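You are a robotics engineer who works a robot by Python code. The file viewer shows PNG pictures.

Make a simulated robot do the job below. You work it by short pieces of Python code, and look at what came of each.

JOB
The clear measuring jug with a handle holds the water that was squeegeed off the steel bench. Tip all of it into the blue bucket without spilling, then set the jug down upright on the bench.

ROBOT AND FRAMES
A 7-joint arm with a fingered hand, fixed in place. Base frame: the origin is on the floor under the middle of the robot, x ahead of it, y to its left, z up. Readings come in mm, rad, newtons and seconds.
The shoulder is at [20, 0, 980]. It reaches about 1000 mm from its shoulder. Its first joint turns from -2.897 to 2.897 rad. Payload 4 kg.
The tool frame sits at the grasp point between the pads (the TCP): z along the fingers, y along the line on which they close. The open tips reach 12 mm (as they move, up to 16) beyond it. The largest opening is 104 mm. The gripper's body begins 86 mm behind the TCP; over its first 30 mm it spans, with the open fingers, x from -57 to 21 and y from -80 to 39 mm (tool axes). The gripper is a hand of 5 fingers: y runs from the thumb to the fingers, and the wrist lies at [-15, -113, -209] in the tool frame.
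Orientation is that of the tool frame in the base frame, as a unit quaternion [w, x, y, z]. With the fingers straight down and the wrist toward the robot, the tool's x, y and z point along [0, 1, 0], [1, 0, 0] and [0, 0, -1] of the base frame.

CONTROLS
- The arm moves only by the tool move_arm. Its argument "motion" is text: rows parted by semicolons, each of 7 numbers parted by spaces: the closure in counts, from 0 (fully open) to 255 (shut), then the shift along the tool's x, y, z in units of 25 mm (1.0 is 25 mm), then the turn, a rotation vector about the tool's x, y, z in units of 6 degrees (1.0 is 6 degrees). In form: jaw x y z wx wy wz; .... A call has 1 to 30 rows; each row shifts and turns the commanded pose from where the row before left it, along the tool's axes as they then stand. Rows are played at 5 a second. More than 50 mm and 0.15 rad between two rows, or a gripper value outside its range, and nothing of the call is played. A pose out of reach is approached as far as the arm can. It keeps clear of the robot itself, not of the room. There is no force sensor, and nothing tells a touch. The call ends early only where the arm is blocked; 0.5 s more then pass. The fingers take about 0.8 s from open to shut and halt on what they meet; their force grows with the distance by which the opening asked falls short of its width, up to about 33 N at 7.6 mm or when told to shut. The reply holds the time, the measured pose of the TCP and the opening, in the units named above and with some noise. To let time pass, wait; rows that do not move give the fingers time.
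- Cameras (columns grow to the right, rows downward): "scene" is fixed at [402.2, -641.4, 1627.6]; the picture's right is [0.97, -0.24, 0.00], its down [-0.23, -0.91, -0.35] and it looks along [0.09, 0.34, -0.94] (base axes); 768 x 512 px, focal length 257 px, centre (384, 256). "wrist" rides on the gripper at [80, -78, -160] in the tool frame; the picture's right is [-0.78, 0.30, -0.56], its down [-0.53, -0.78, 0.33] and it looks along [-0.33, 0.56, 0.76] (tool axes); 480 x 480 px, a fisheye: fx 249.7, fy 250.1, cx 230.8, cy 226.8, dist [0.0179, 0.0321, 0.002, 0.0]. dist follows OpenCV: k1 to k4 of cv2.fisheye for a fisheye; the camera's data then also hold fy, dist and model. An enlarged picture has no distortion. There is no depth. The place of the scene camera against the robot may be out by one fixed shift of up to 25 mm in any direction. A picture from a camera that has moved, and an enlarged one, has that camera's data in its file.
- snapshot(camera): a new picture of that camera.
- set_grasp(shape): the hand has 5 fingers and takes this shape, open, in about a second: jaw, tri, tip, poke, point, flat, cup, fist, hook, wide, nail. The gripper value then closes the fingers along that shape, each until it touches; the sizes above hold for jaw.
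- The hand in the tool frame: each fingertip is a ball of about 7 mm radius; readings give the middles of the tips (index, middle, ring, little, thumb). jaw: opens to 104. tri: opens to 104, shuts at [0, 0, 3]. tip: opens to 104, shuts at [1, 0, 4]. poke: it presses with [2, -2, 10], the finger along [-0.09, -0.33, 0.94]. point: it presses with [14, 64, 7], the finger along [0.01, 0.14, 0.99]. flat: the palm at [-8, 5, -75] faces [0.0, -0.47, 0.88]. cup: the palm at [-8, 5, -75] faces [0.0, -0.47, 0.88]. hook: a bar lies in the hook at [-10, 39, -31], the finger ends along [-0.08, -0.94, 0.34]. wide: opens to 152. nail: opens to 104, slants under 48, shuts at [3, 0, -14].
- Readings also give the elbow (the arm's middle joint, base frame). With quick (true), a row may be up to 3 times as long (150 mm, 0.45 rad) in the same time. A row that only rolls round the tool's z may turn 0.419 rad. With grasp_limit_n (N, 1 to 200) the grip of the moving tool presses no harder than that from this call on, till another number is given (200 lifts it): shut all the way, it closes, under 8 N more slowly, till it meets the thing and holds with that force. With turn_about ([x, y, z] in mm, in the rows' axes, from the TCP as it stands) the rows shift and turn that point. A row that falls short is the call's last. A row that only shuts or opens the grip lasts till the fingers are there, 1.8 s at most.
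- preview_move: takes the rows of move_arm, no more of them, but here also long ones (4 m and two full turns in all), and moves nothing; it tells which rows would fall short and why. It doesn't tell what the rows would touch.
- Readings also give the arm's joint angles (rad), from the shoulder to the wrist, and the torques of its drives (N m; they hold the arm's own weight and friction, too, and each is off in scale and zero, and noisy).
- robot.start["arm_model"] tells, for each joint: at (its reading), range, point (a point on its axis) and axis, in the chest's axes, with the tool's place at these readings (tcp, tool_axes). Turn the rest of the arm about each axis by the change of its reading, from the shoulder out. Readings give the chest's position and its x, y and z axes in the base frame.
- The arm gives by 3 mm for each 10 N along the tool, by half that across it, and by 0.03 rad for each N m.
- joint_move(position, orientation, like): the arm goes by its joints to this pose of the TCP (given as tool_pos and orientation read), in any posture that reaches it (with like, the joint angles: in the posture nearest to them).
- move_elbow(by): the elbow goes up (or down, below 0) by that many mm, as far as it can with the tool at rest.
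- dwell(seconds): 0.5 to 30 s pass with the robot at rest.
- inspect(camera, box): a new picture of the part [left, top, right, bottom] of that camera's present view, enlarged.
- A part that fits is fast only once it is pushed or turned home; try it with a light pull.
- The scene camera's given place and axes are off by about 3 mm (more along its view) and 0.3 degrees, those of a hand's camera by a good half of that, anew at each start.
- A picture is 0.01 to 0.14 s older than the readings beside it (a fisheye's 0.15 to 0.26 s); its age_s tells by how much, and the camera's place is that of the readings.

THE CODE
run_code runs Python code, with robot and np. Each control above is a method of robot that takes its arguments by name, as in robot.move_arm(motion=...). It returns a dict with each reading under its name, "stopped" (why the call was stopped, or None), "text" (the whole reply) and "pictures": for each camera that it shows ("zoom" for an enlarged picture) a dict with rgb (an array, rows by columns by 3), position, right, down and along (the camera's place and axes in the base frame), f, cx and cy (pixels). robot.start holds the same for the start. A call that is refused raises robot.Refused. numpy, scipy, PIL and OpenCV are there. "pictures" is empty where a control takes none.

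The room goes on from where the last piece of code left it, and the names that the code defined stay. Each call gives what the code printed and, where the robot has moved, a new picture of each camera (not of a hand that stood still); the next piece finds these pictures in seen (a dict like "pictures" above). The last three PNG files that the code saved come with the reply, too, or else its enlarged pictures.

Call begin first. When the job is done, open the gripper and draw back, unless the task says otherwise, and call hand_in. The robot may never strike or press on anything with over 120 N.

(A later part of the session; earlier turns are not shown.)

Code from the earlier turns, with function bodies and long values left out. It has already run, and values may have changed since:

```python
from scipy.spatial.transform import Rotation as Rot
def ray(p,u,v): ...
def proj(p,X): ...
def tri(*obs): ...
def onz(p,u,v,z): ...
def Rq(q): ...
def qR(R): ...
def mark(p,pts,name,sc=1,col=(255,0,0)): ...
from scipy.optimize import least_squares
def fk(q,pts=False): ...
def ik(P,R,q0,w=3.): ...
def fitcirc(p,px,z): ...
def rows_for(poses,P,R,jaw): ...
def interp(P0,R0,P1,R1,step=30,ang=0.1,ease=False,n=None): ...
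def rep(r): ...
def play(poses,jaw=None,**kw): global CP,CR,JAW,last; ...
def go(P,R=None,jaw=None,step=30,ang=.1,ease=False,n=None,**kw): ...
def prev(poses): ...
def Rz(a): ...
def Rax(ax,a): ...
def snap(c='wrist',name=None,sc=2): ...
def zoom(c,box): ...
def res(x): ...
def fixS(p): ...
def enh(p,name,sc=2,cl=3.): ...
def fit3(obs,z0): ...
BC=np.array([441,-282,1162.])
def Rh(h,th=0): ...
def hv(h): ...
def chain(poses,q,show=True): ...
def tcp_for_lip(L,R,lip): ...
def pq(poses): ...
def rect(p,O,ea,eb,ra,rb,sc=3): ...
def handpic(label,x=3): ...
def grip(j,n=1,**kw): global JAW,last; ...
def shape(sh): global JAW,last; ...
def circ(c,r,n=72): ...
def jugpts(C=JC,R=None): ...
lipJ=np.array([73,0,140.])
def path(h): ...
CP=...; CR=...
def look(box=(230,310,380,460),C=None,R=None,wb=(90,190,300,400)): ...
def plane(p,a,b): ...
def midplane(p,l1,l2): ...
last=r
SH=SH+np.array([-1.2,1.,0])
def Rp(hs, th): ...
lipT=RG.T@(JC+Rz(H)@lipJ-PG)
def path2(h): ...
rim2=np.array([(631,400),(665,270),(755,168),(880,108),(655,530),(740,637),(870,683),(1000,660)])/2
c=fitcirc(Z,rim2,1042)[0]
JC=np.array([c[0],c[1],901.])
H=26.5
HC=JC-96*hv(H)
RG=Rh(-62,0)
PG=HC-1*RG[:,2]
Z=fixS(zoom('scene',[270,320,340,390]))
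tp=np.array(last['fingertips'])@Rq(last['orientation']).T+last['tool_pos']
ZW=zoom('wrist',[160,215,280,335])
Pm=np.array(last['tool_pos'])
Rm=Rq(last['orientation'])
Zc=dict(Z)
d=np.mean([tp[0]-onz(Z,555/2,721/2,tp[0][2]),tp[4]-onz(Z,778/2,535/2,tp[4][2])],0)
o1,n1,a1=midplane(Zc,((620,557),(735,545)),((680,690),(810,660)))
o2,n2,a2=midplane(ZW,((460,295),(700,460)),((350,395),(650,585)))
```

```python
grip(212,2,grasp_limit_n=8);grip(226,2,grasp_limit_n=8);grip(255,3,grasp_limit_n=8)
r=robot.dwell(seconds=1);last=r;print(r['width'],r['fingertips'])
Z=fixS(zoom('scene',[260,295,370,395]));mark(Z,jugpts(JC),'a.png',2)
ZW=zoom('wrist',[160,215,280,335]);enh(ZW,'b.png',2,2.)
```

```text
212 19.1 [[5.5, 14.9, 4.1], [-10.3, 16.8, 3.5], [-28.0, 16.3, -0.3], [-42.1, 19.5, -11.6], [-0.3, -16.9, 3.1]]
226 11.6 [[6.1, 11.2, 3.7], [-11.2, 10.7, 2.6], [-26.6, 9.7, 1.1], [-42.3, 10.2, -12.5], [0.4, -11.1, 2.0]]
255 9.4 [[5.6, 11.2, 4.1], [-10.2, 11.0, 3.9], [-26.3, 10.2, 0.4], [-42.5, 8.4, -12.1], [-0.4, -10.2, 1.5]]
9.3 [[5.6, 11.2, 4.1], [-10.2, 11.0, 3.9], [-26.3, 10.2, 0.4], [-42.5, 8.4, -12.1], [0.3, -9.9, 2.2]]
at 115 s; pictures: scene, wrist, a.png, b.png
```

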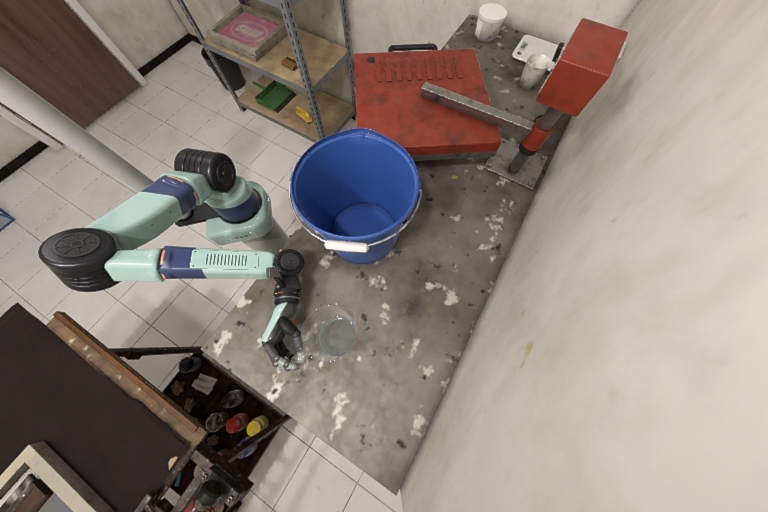

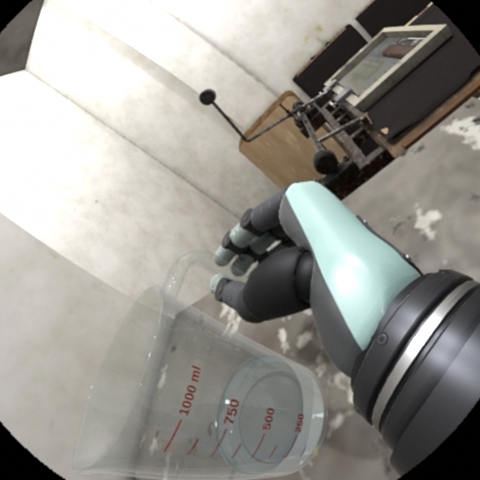

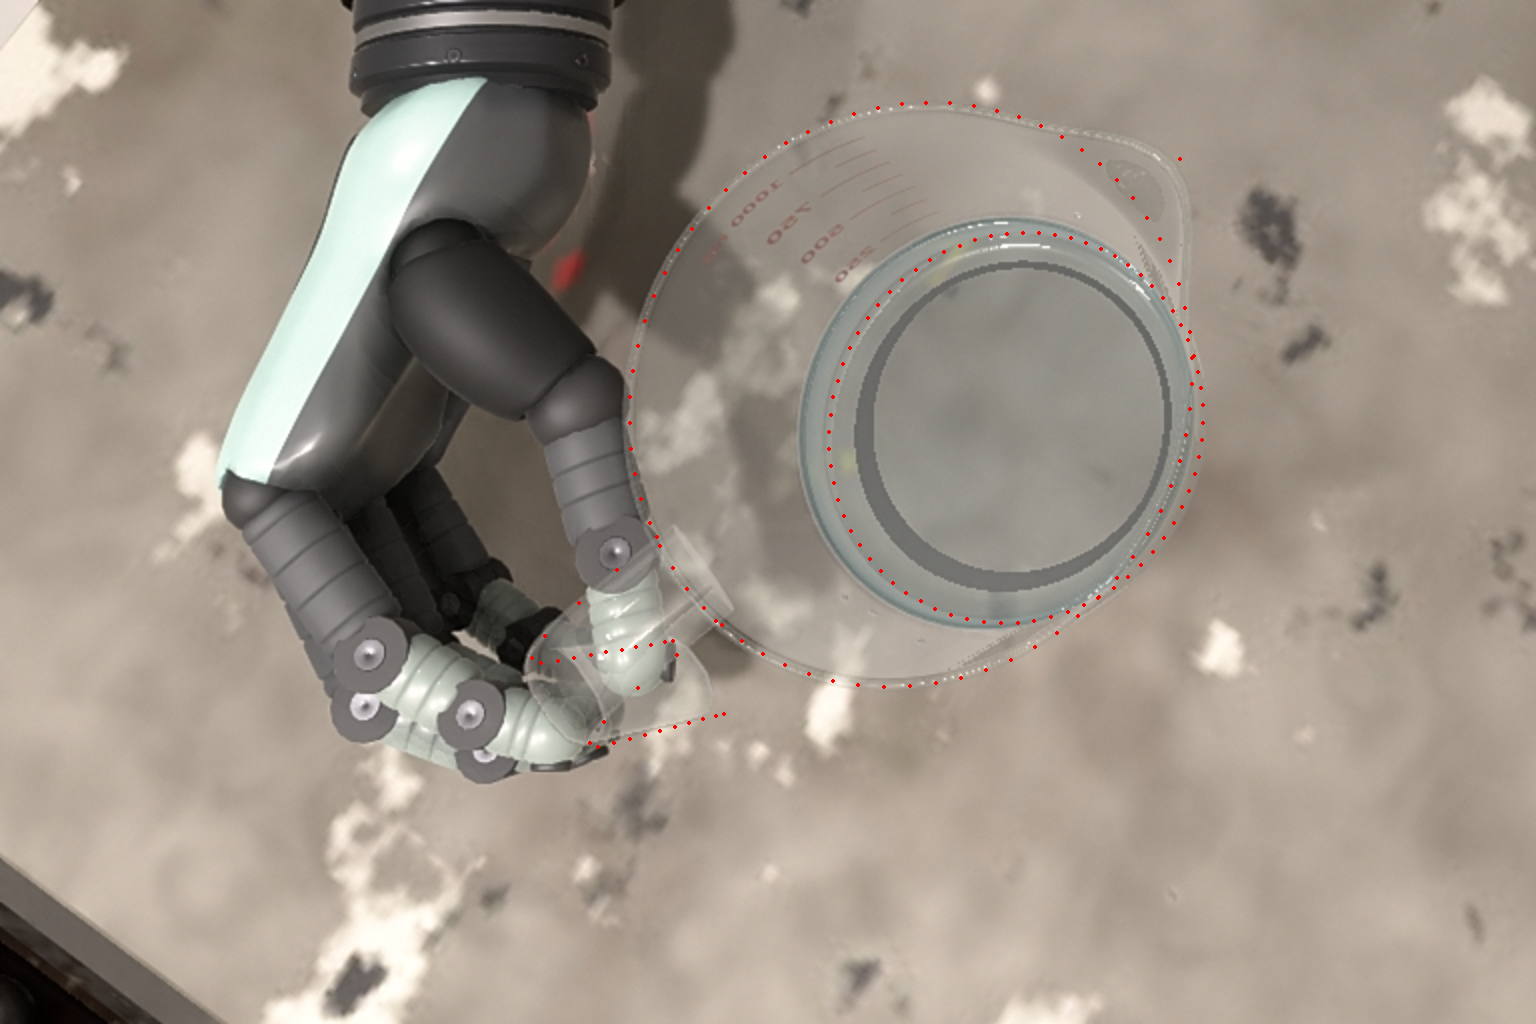

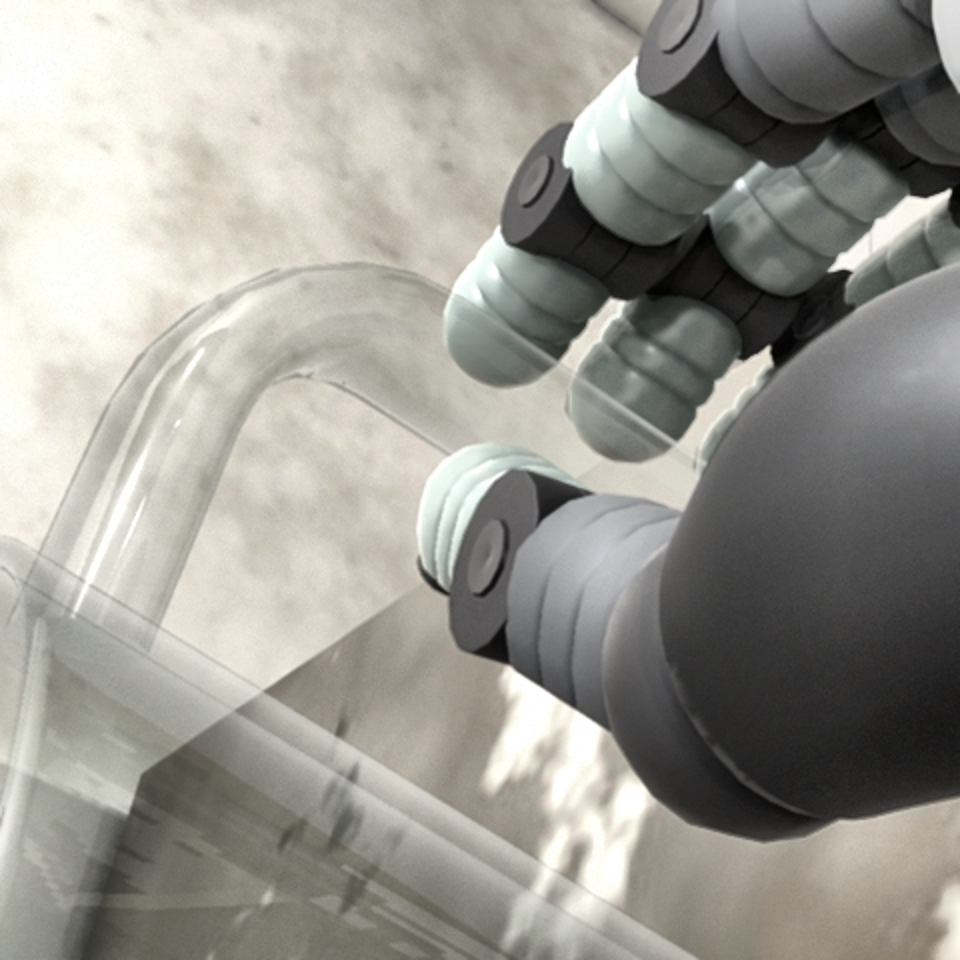

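```python
for f in (13,18,24):
    grip(255,2,grasp_limit_n=f);r=robot.dwell(seconds=1);last=r;print('  ',f,r['width'],r['fingertips'])
    if r['width']<6: break
Z=fixS(zoom('scene',[260,295,370,395]));mark(Z,jugpts(JC),'a.png',2)
ZW=zoom('wrist',[160,215,280,335]);enh(ZW,'b.png',2,2.)
```

```text
255 6.8 [[5.5, 9.5, 4.0], [-10.2, 11.0, 3.9], [-28.3, 10.0, 0.1], [-43.0, 6.9, -12.1], [0.3, -9.9, 2.2]]
   13 6.5 [[8.1, 10.1, 4.9], [-11.3, 9.6, 4.1], [-28.3, 10.0, 0.1], [-43.0, 6.9, -12.1], [0.3, -9.9, 2.2]]
255 5.7 [[5.6, 10.5, 4.2], [-11.3, 9.6, 4.1], [-28.3, 10.0, 0.1], [-43.1, 5.7, -11.8], [-0.4, -8.8, 1.8]]
   18 5.5 [[5.6, 10.5, 4.2], [-11.3, 9.6, 4.1], [-28.3, 10.0, 0.1], [-43.1, 5.7, -11.8], [-0.4, -8.8, 1.8]]
at 118 s; pictures: scene, wrist, a.png, b.png
```

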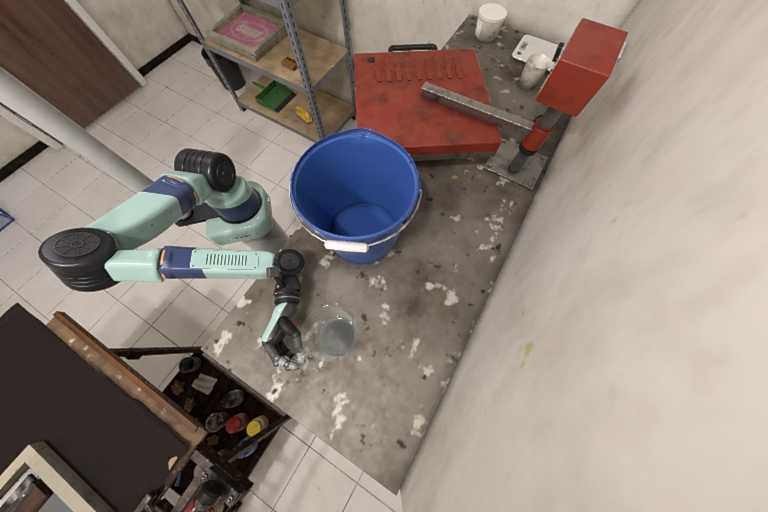

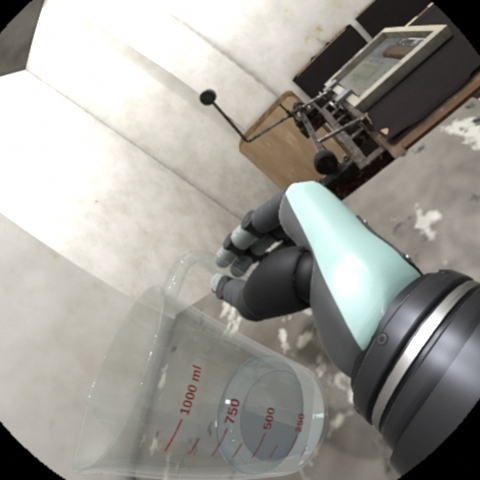

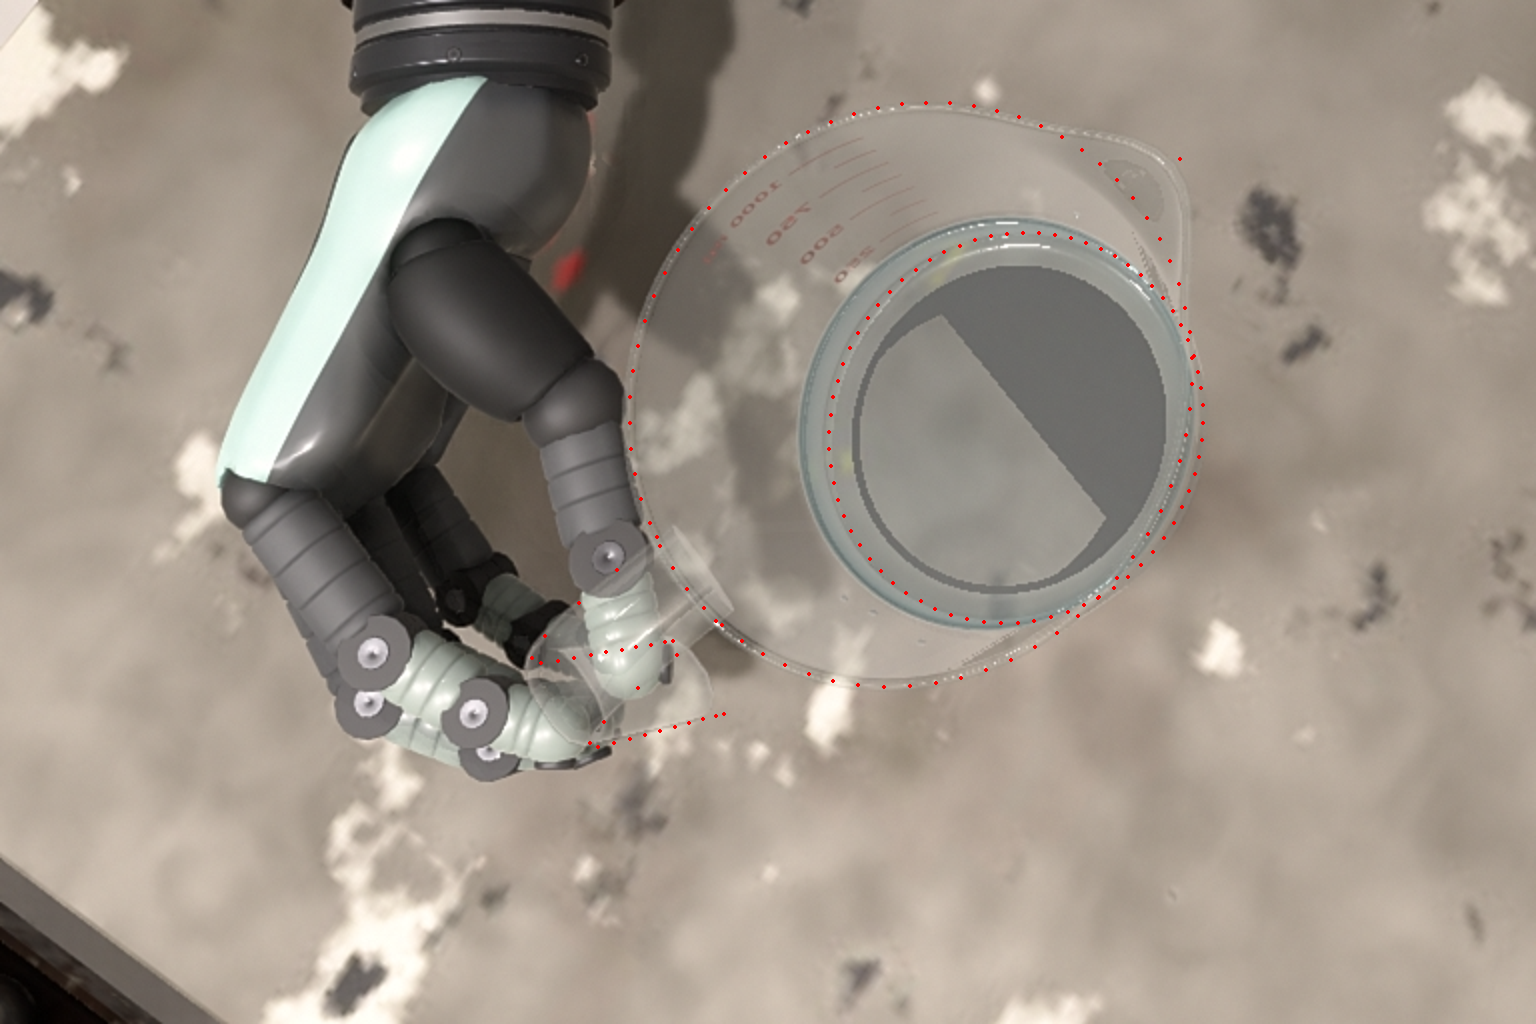

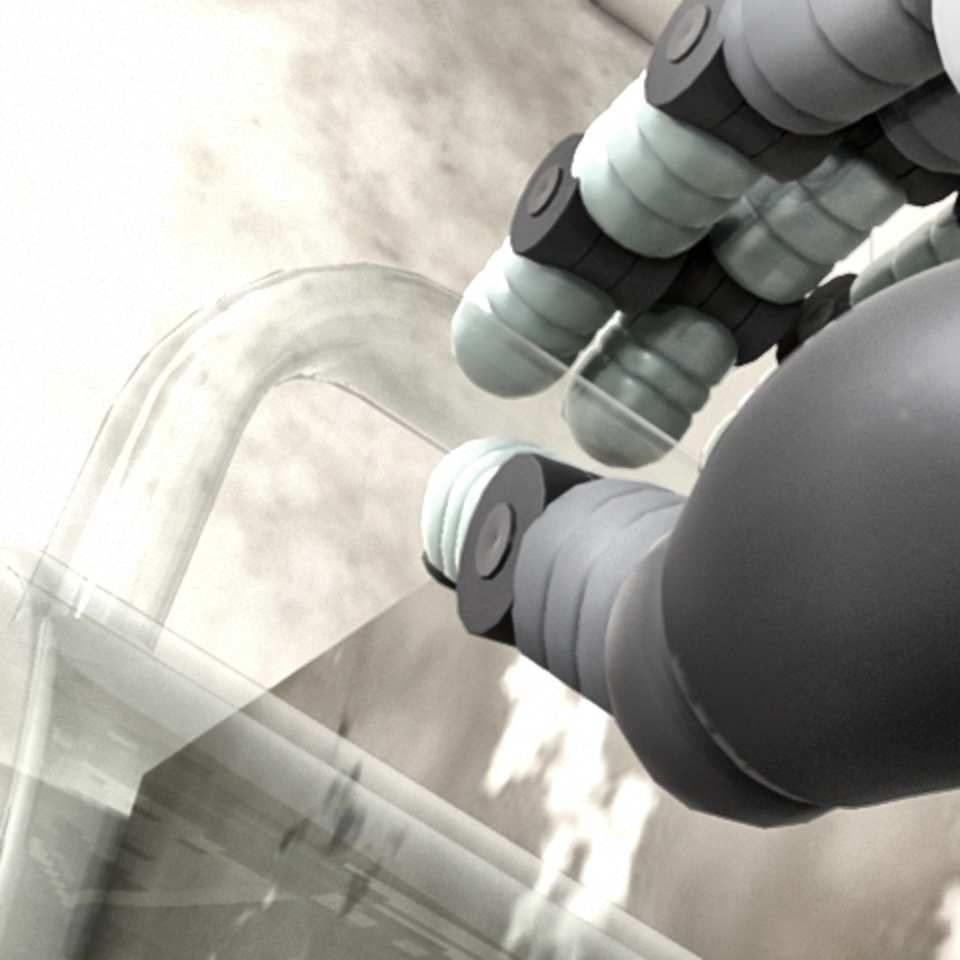

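```python
grip(255,2,grasp_limit_n=24);r=robot.dwell(seconds=1);last=r;print(r['width'],r['fingertips'])
Pm=np.array(last['tool_pos']);Rm=Rq(last['orientation'])
JT=Rm.T@(JC-Pm);RJT=Rm.T@Rz(H)
def jugnow():
    Pm=np.array(last['tool_pos']);Rm=Rq(last['orientation']);return Pm+Rm@JT,Rm@RJT
W0_=snap('wrist')
go(CP+[0,0,15],CR,ease=True,step=3)
for i in range(2):
    r=robot.dwell(seconds=2);last=r;print(r['width'],r['fingertips'])
Z=fixS(zoom('scene',[260,295,370,395]));mark(Z,jugpts(*jugnow()),'a.png',2)
W1_=snap('wrist');mark(W1_,jugpts(*jugnow()),'b.png',2)
ZW=zoom('wrist',[160,215,280,335]);enh(ZW,'c.png',2,2.)
```

```text
255 5.1 [[7.4, 9.7, 3.8], [-10.4, 9.8, 3.4], [-27.0, 9.0, 0.0], [-43.1, 5.7, -11.8], [1.4, -9.2, 2.0]]
4.8 [[7.4, 9.7, 3.8], [-11.0, 10.3, 3.4], [-28.3, 10.3, -0.2], [-43.1, 5.7, -11.8], [1.4, -9.2, 2.0]]
t 121.7 P [ 224.1 -605.8 1012.5] err [-1.011 -0.805 -0.501] rot [0.056 0.25  0.128] w 3.7 stopped None
 q [-1.145, -1.133, -1.829, 1.967, 0.333, -1.573, 0.382] tq [-0.2, 20.0, 8.41, -4.23, -1.82, -0.67, 0.33] elbow [-124.1, -313.8, 1140.2]
3.9 [[3.1, 9.2, 3.7], [-11.0, 10.3, 3.4], [-28.1, 11.0, 0.9], [-44.0, 7.3, -10.9], [-2.0, -9.6, 1.9]]
3.3 [[6.5, 9.0, 3.9], [-11.6, 11.2, 5.2], [-27.9, 12.0, 0.1], [-42.8, 5.3, -12.8], [0.3, -9.9, 3.1]]
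at 126 s; pictures: scene, wrist, a.png, b.png, c.png
```

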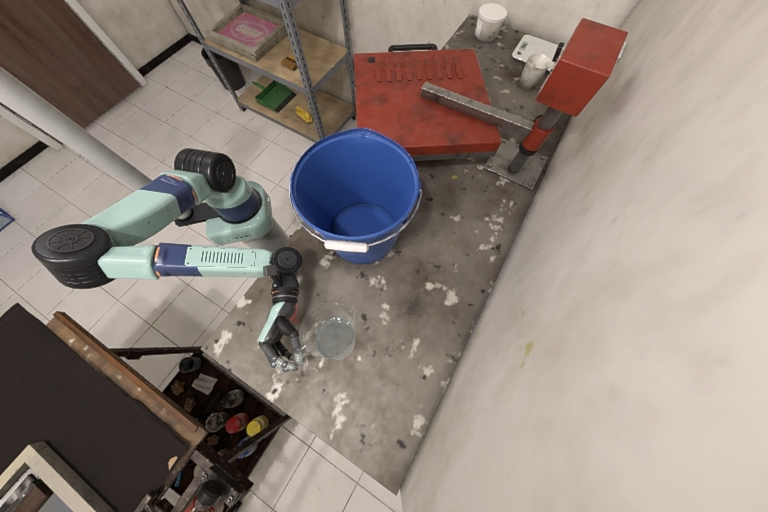

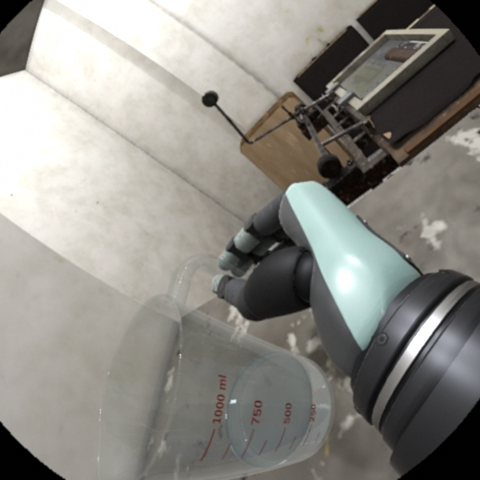

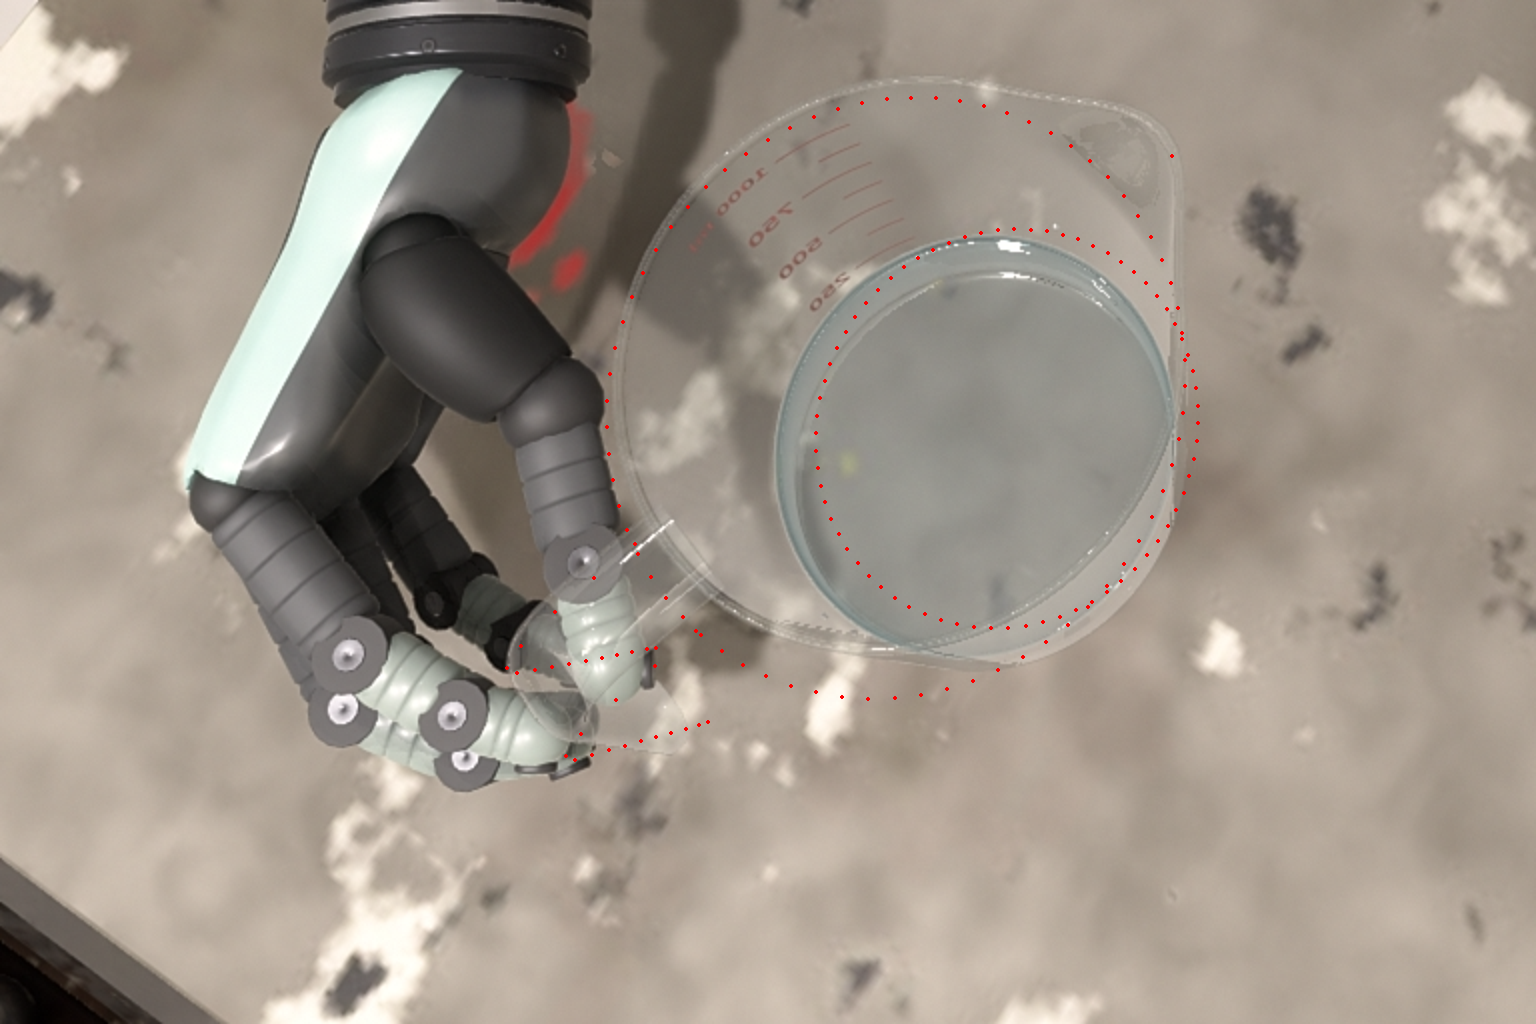

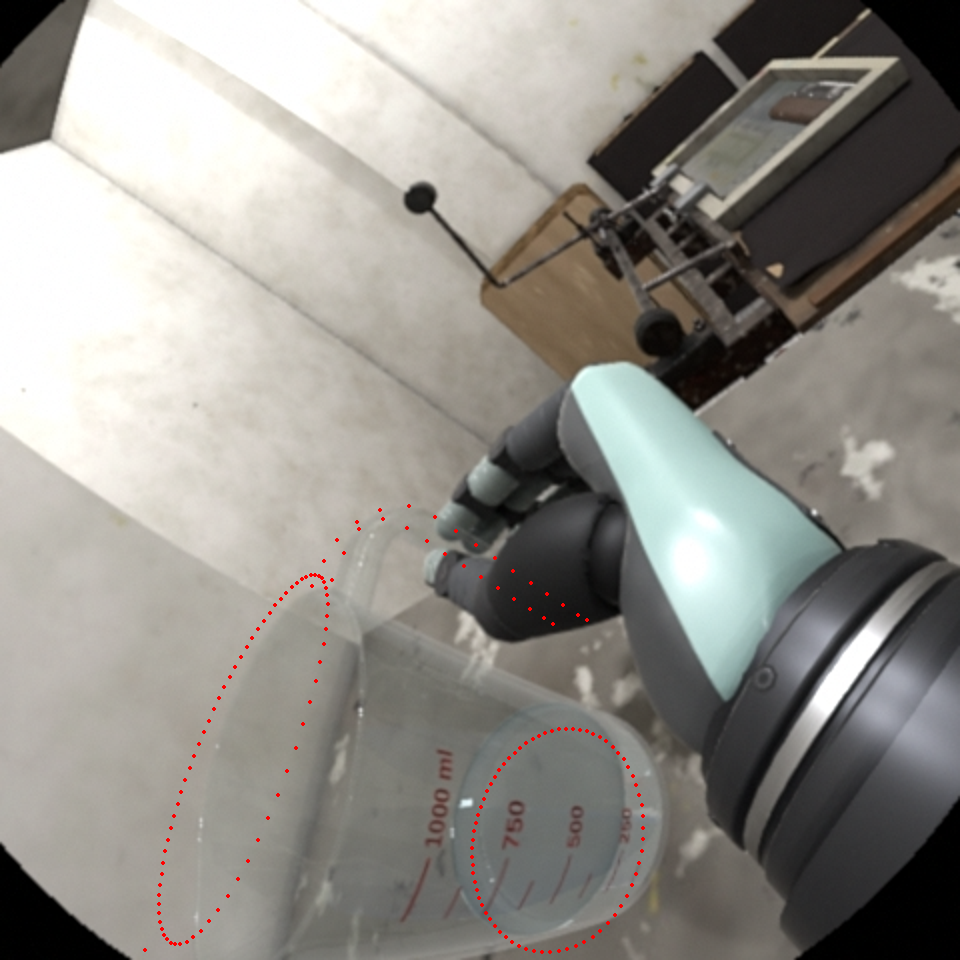

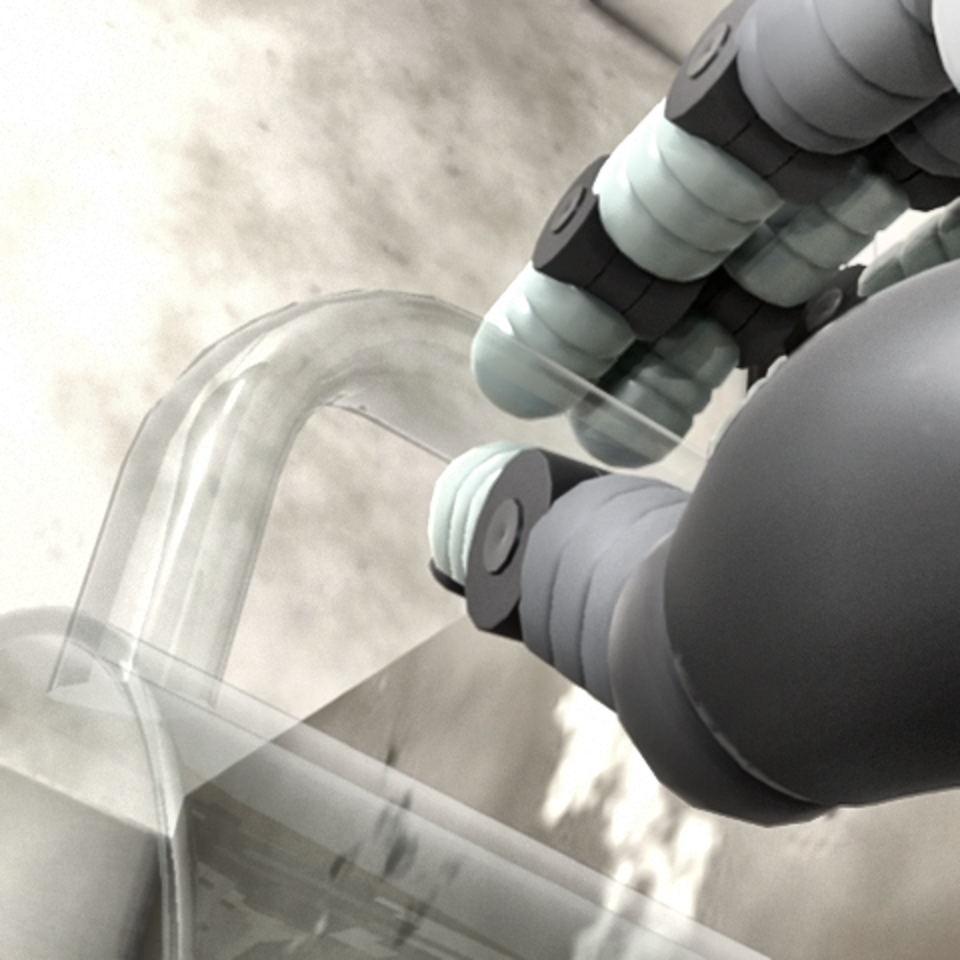

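```python
def redpos(W):
    a=W['rgb'].astype(int);m=(a[...,0]-a[...,1]>22)&(a[...,0]-a[...,2]>18);m[:330]=0;m[:,:170]=0;m[:,300:]=0
    v,u=np.nonzero(m);return np.round([u.mean(),v.mean(),len(u)],1)
print(redpos(W0_),redpos(W1_))
grip(255,2,grasp_limit_n=30);print(redpos(snap()))
go(CP+[0,0,15],CR,ease=True,step=3)
for i in range(4):
    r=robot.dwell(seconds=2);last=r;W2_=snap();print(r['width'],r['fingertips'],r['joint torques'],redpos(W2_))
Z=fixS(zoom('scene',[260,295,370,395]));mark(Z,jugpts(*jugnow()),'a.png',2)
mark(W2_,jugpts(*jugnow()),'b.png',2)
ZW=zoom('wrist',[160,215,280,335]);enh(ZW,'c.png',2,2.)
```

```text
[203.9 401.7 306. ] [231.1 402.8 150. ]
255 2.0 [[10.3, 7.8, 4.2], [-11.7, 10.3, 5.2], [-28.3, 11.2, 0.0], [-44.2, 4.9, -12.6], [1.7, -9.4, 2.9]]
[229.9 405.3 222. ]
t 128.6 P [ 224.4 -605.9 1027.9] err [-0.712 -0.905 -0.101] rot [0.056 0.25  0.128] w 2.9 stopped None
 q [-1.134, -1.112, -1.801, 1.96, 0.361, -1.559, 0.361] tq [-0.1, 20.55, 8.52, -4.86, -1.96, -0.64, 0.33] elbow [-126.9, -306.2, 1149.8]
3.0 [[6.8, 7.6, 3.7], [-10.7, 11.3, 5.0], [-28.5, 14.1, 1.5], [-42.1, 4.2, -13.0], [0.3, -9.3, 2.2]] [-0.4, 20.16, 8.51, -4.59, -1.99, -0.71, 0.38] [248.3 395.8  74. ]
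3.1 [[6.2, 7.7, 2.8], [-10.7, 11.3, 5.0], [-28.5, 13.7, 1.2], [-43.0, 4.5, -13.1], [0.2, -8.7, 3.0]] [-0.46, 20.29, 8.44, -4.54, -2.01, -0.76, 0.35] [249.1 400.1  70. ]
3.1 [[6.2, 7.7, 2.8], [-10.7, 11.3, 5.0], [-28.2, 12.7, -0.7], [-42.1, 5.1, -12.3], [0.2, -8.7, 3.0]] [-0.45, 20.24, 8.29, -4.6, -2.01, -0.71, 0.39] [246.6 401.8 101. ]
3.3 [[5.3, 8.1, 3.6], [-11.8, 11.1, 3.9], [-28.2, 12.7, -0.7], [-42.1, 5.1, -12.3], [0.2, -8.7, 3.0]] [-0.63, 20.05, 8.38, -4.79, -2.0, -0.69, 0.35] [247.7 398.5  71. ]
at 137 s; pictures: scene, wrist, a.png, b.png, c.png
```

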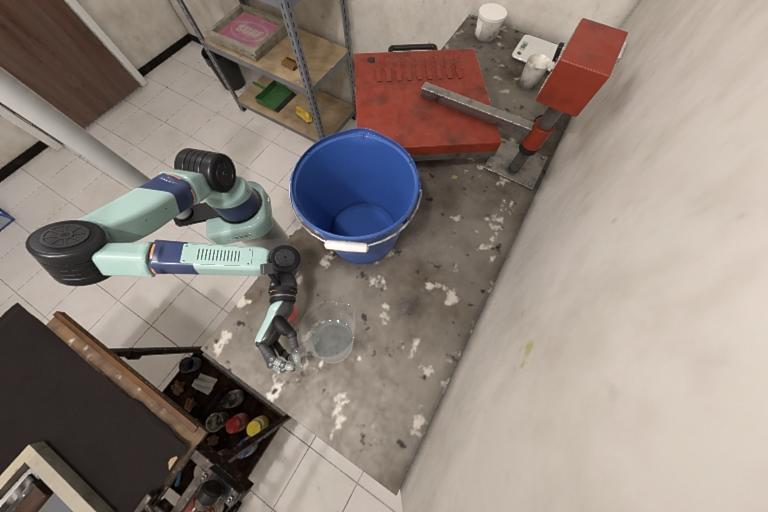

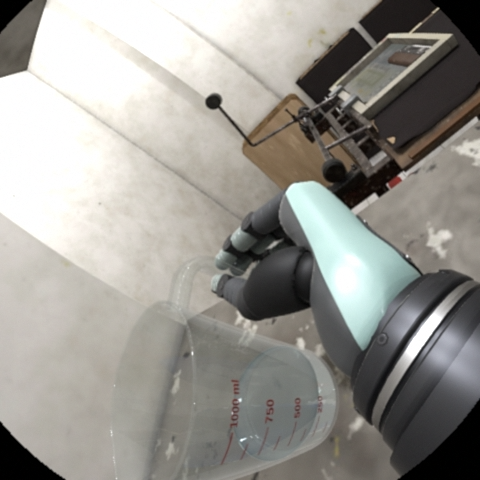

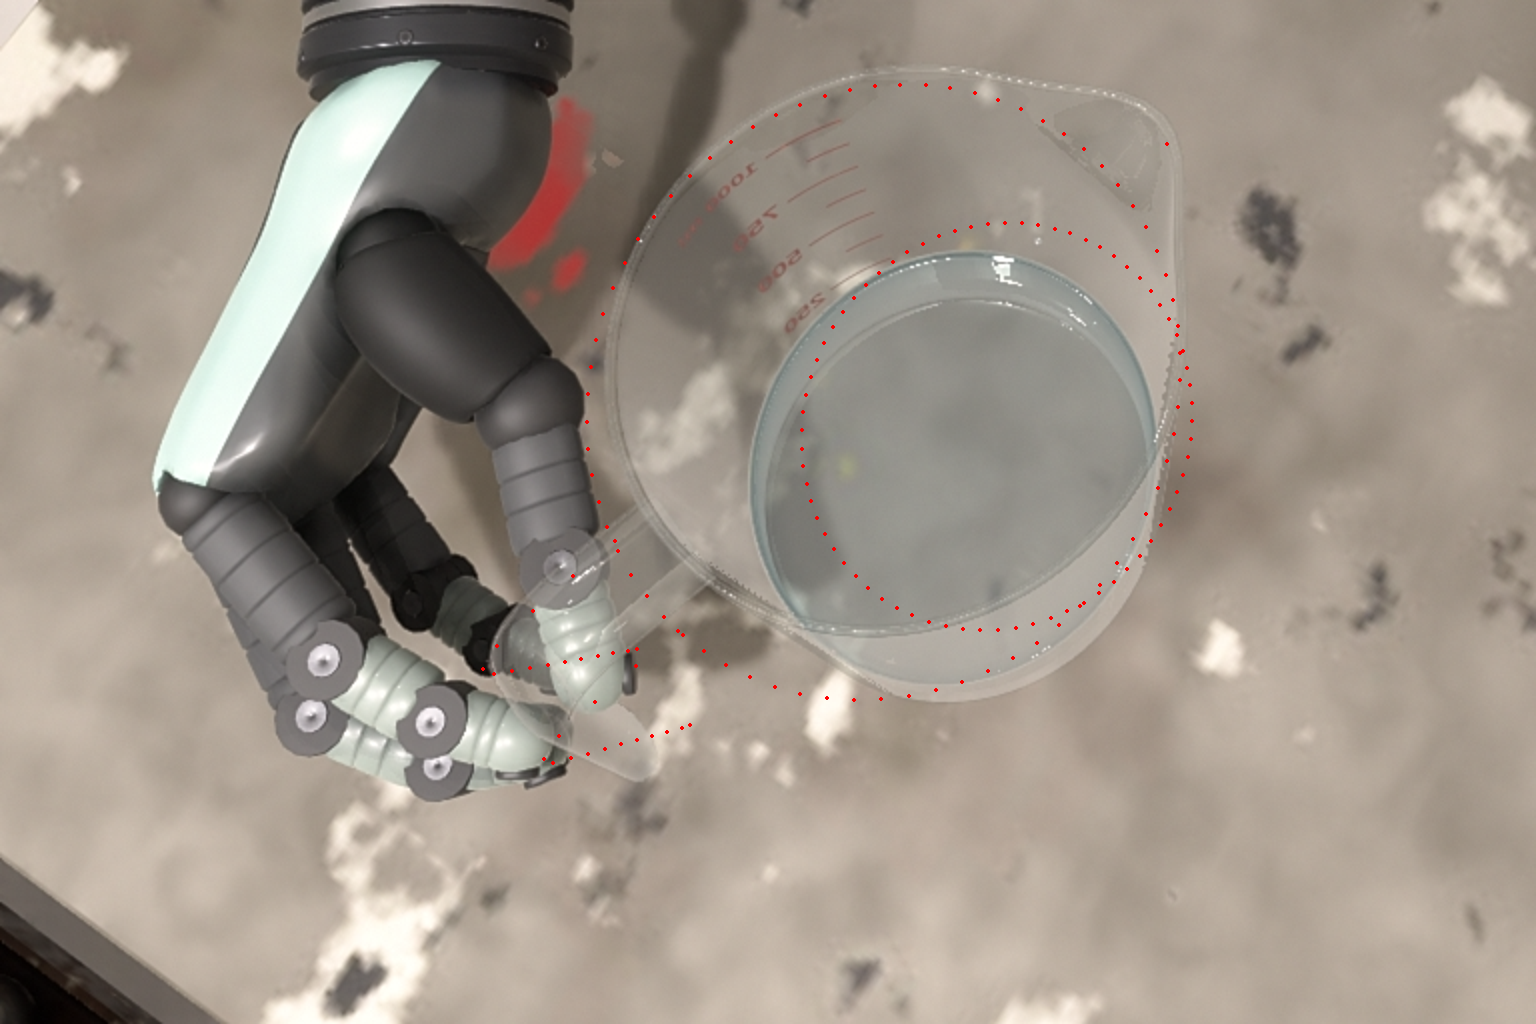

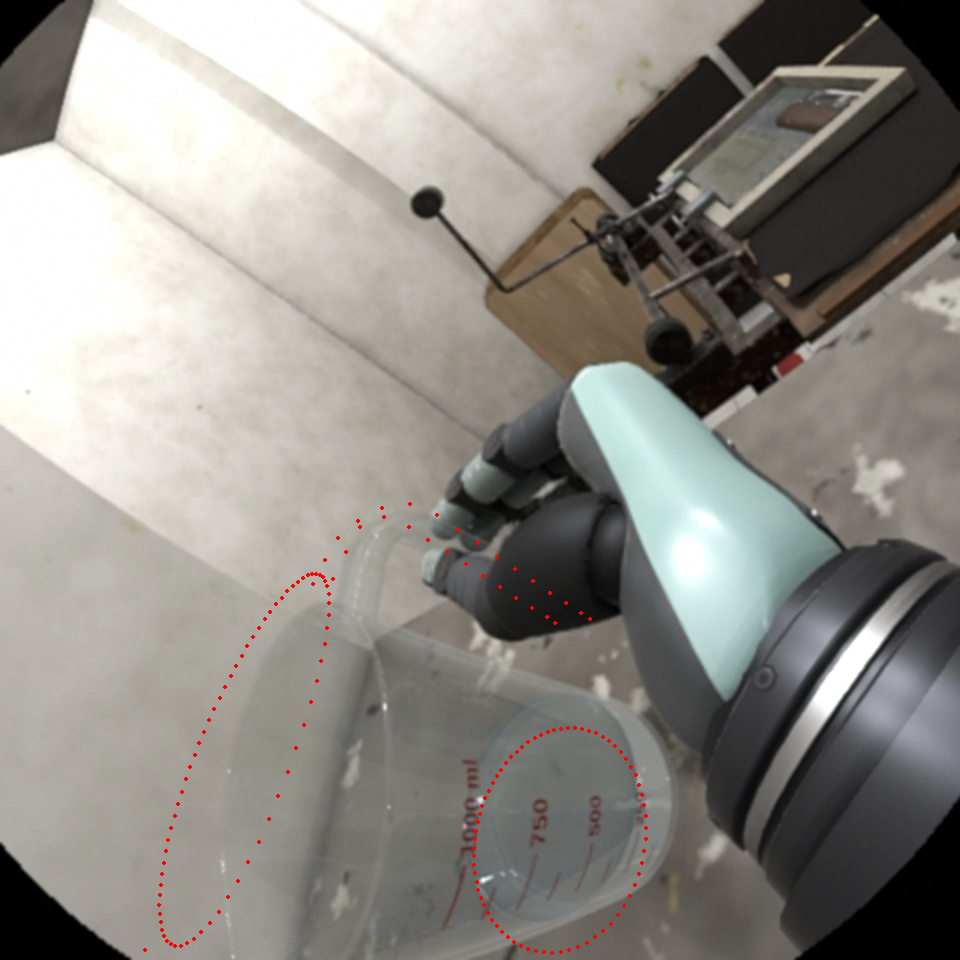

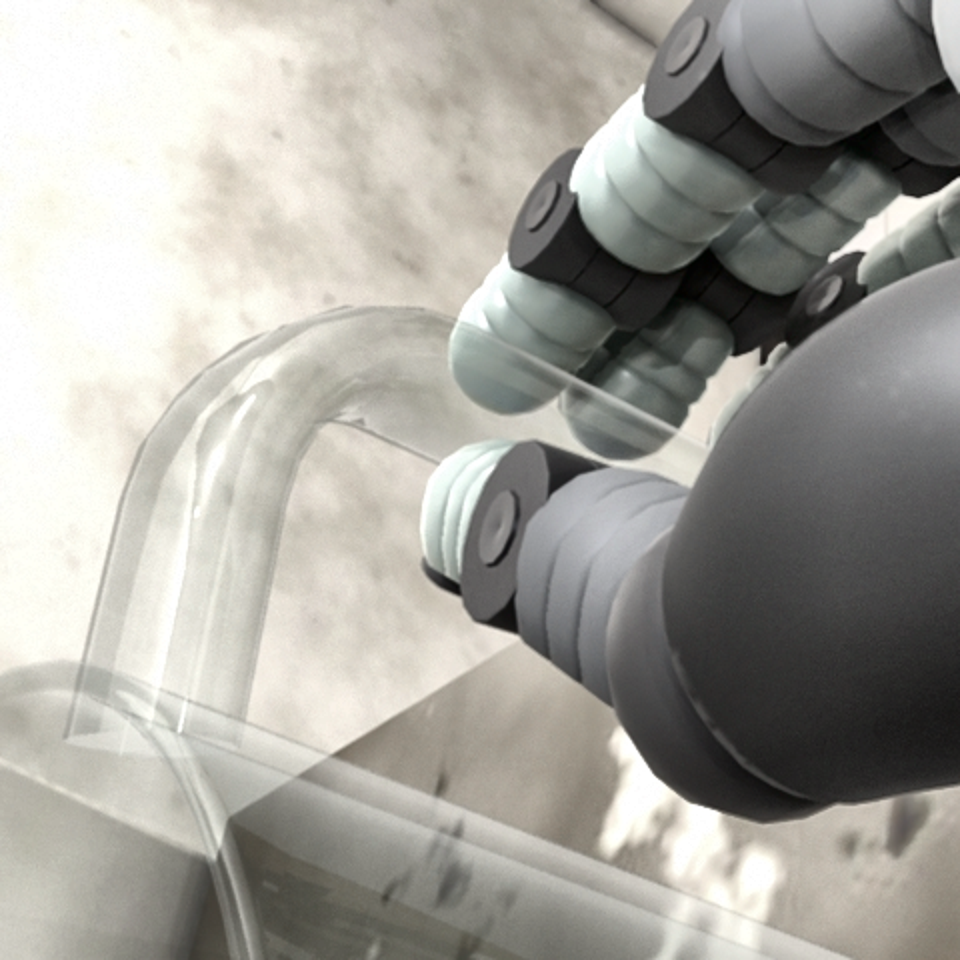

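```python
def fitjug(obs,C0,R0):
    # obs: list of (picture, kind, pixels); kind rim / base circles, or a jug-frame point
    A=np.linspace(0,2*np.pi,720)
    shapes={'rim':np.c_[59.5*np.cos(A),59.5*np.sin(A),np.full(720,141.)],'base':np.c_[50.5*np.cos(A),50.5*np.sin(A),np.full(720,2.)]}
    def f(x):
        R=Rot.from_rotvec(x[3:]/100).as_matrix()@R0;C=C0+x[:3];out=[]
        for p,k,px in obs:
            px=np.atleast_2d(px)
            if isinstance(k,str):
                uv=proj(p,shapes[k]@R.T+C);t=np.gradient(uv,axis=0);t/=np.linalg.norm(t,axis=1)[:,None]
                for q_ in px:
                    i=np.argmin(np.linalg.norm(uv-q_,axis=1));d=q_-uv[i];out.append(d[0]*t[i,1]-d[1]*t[i,0])
            else: out+=list(proj(p,C+R@k)[0]-px[0])
        return np.r_[out,x*0.02]
    o=least_squares(f,np.zeros(6),diff_step=None,x_scale=1.);x=o.x
    return C0+x[:3],Rot.from_rotvec(x[3:]/100).as_matrix()@R0,o.fun[:-6]
def oncone(p,u,v,C,R,far=False):
    o,d=ray(p,u,v);o=R.T@(o-C);d=R.T@d;ts=np.linspace(0,1000,20001);X=o+ts[:,None]*d
    g=np.hypot(X[:,0],X[:,1])-(51+8.5*X[:,2]/141);i=np.nonzero(np.diff(np.sign(g)))[0];return X[i[-1] if far else i[0]]
Pm=np.array(last['tool_pos']);Rm=Rq(last['orientation'])
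RJ0=Rz(27)
M=[oncone(W0_,u,v,JC,RJ0) for u,v in ((181,420),(165,452),(224,431),(212,457),(261,439),(252,458))];print(np.array(M))
obs=[(Z,'rim',np.array([(612,340),(640,240),(720,148),(830,85),(1160,440),(1100,530),(1000,598),(860,633),(740,598),(650,500)])/2),
(Z,'base',np.array([(950,701),(1050,675),(1120,605)])/2),(Z,np.array([71.4,0,141]),np.array([1160,115])/2)]
for m,px in zip(M,((465,868),(444,929),(536,857),(518,908),(592,851),(577,891))): obs.append((W2_,m,np.array(px)/2))
C,R,res_=fitjug(obs,*jugnow());print(C,R,res_)
print('tilt',np.degrees(np.arccos(R[2,2])),'lowest',(circ([0,0,0],49)@R.T+C)[:,2].min(),'handle in tool',Rm.T@(C+R@[-96,0,97]-Pm),np.degrees(Rot.from_matrix(Rm.T@R@RJT.T).as_rotvec()))
mark(Z,jugpts(C,R),'a.png',2);mark(W2_,np.vstack([jugpts(C,R),np.array(M)@R.T+C]),'b.png',2);mark(W0_,np.array(M)@RJ0.T+JC,'c.png',2)
```

```text
[[  4.967  57.854 116.75 ]
 [ 22.815  53.35  116.124]
 [  6.168  56.175  91.409]
 [ 21.969  51.969  89.859]
 [  8.078  54.264  63.721]
 [ 20.862  50.628  62.223]]
[ 296.069 -578.066  916.077] [[ 0.853 -0.507  0.125]
 [ 0.485  0.858  0.171]
 [-0.194 -0.085  0.977]] [-0.307 -1.706  1.518  1.5    0.795  0.659  2.176 -1.213 -0.316  3.264  1.562 -0.928  0.254 -0.086 -1.011  0.367 -0.56   0.869  0.557 -1.013  1.401
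  0.723  0.825 -1.072  0.953  0.946 -1.02 ]
tilt 12.232511367944642 lowest 905.6998794852842 handle in tool [ 1.629 -0.64   2.779] [  3.561   5.084 -11.118]
at 137 s; pictures: a.png, b.png, c.png
```

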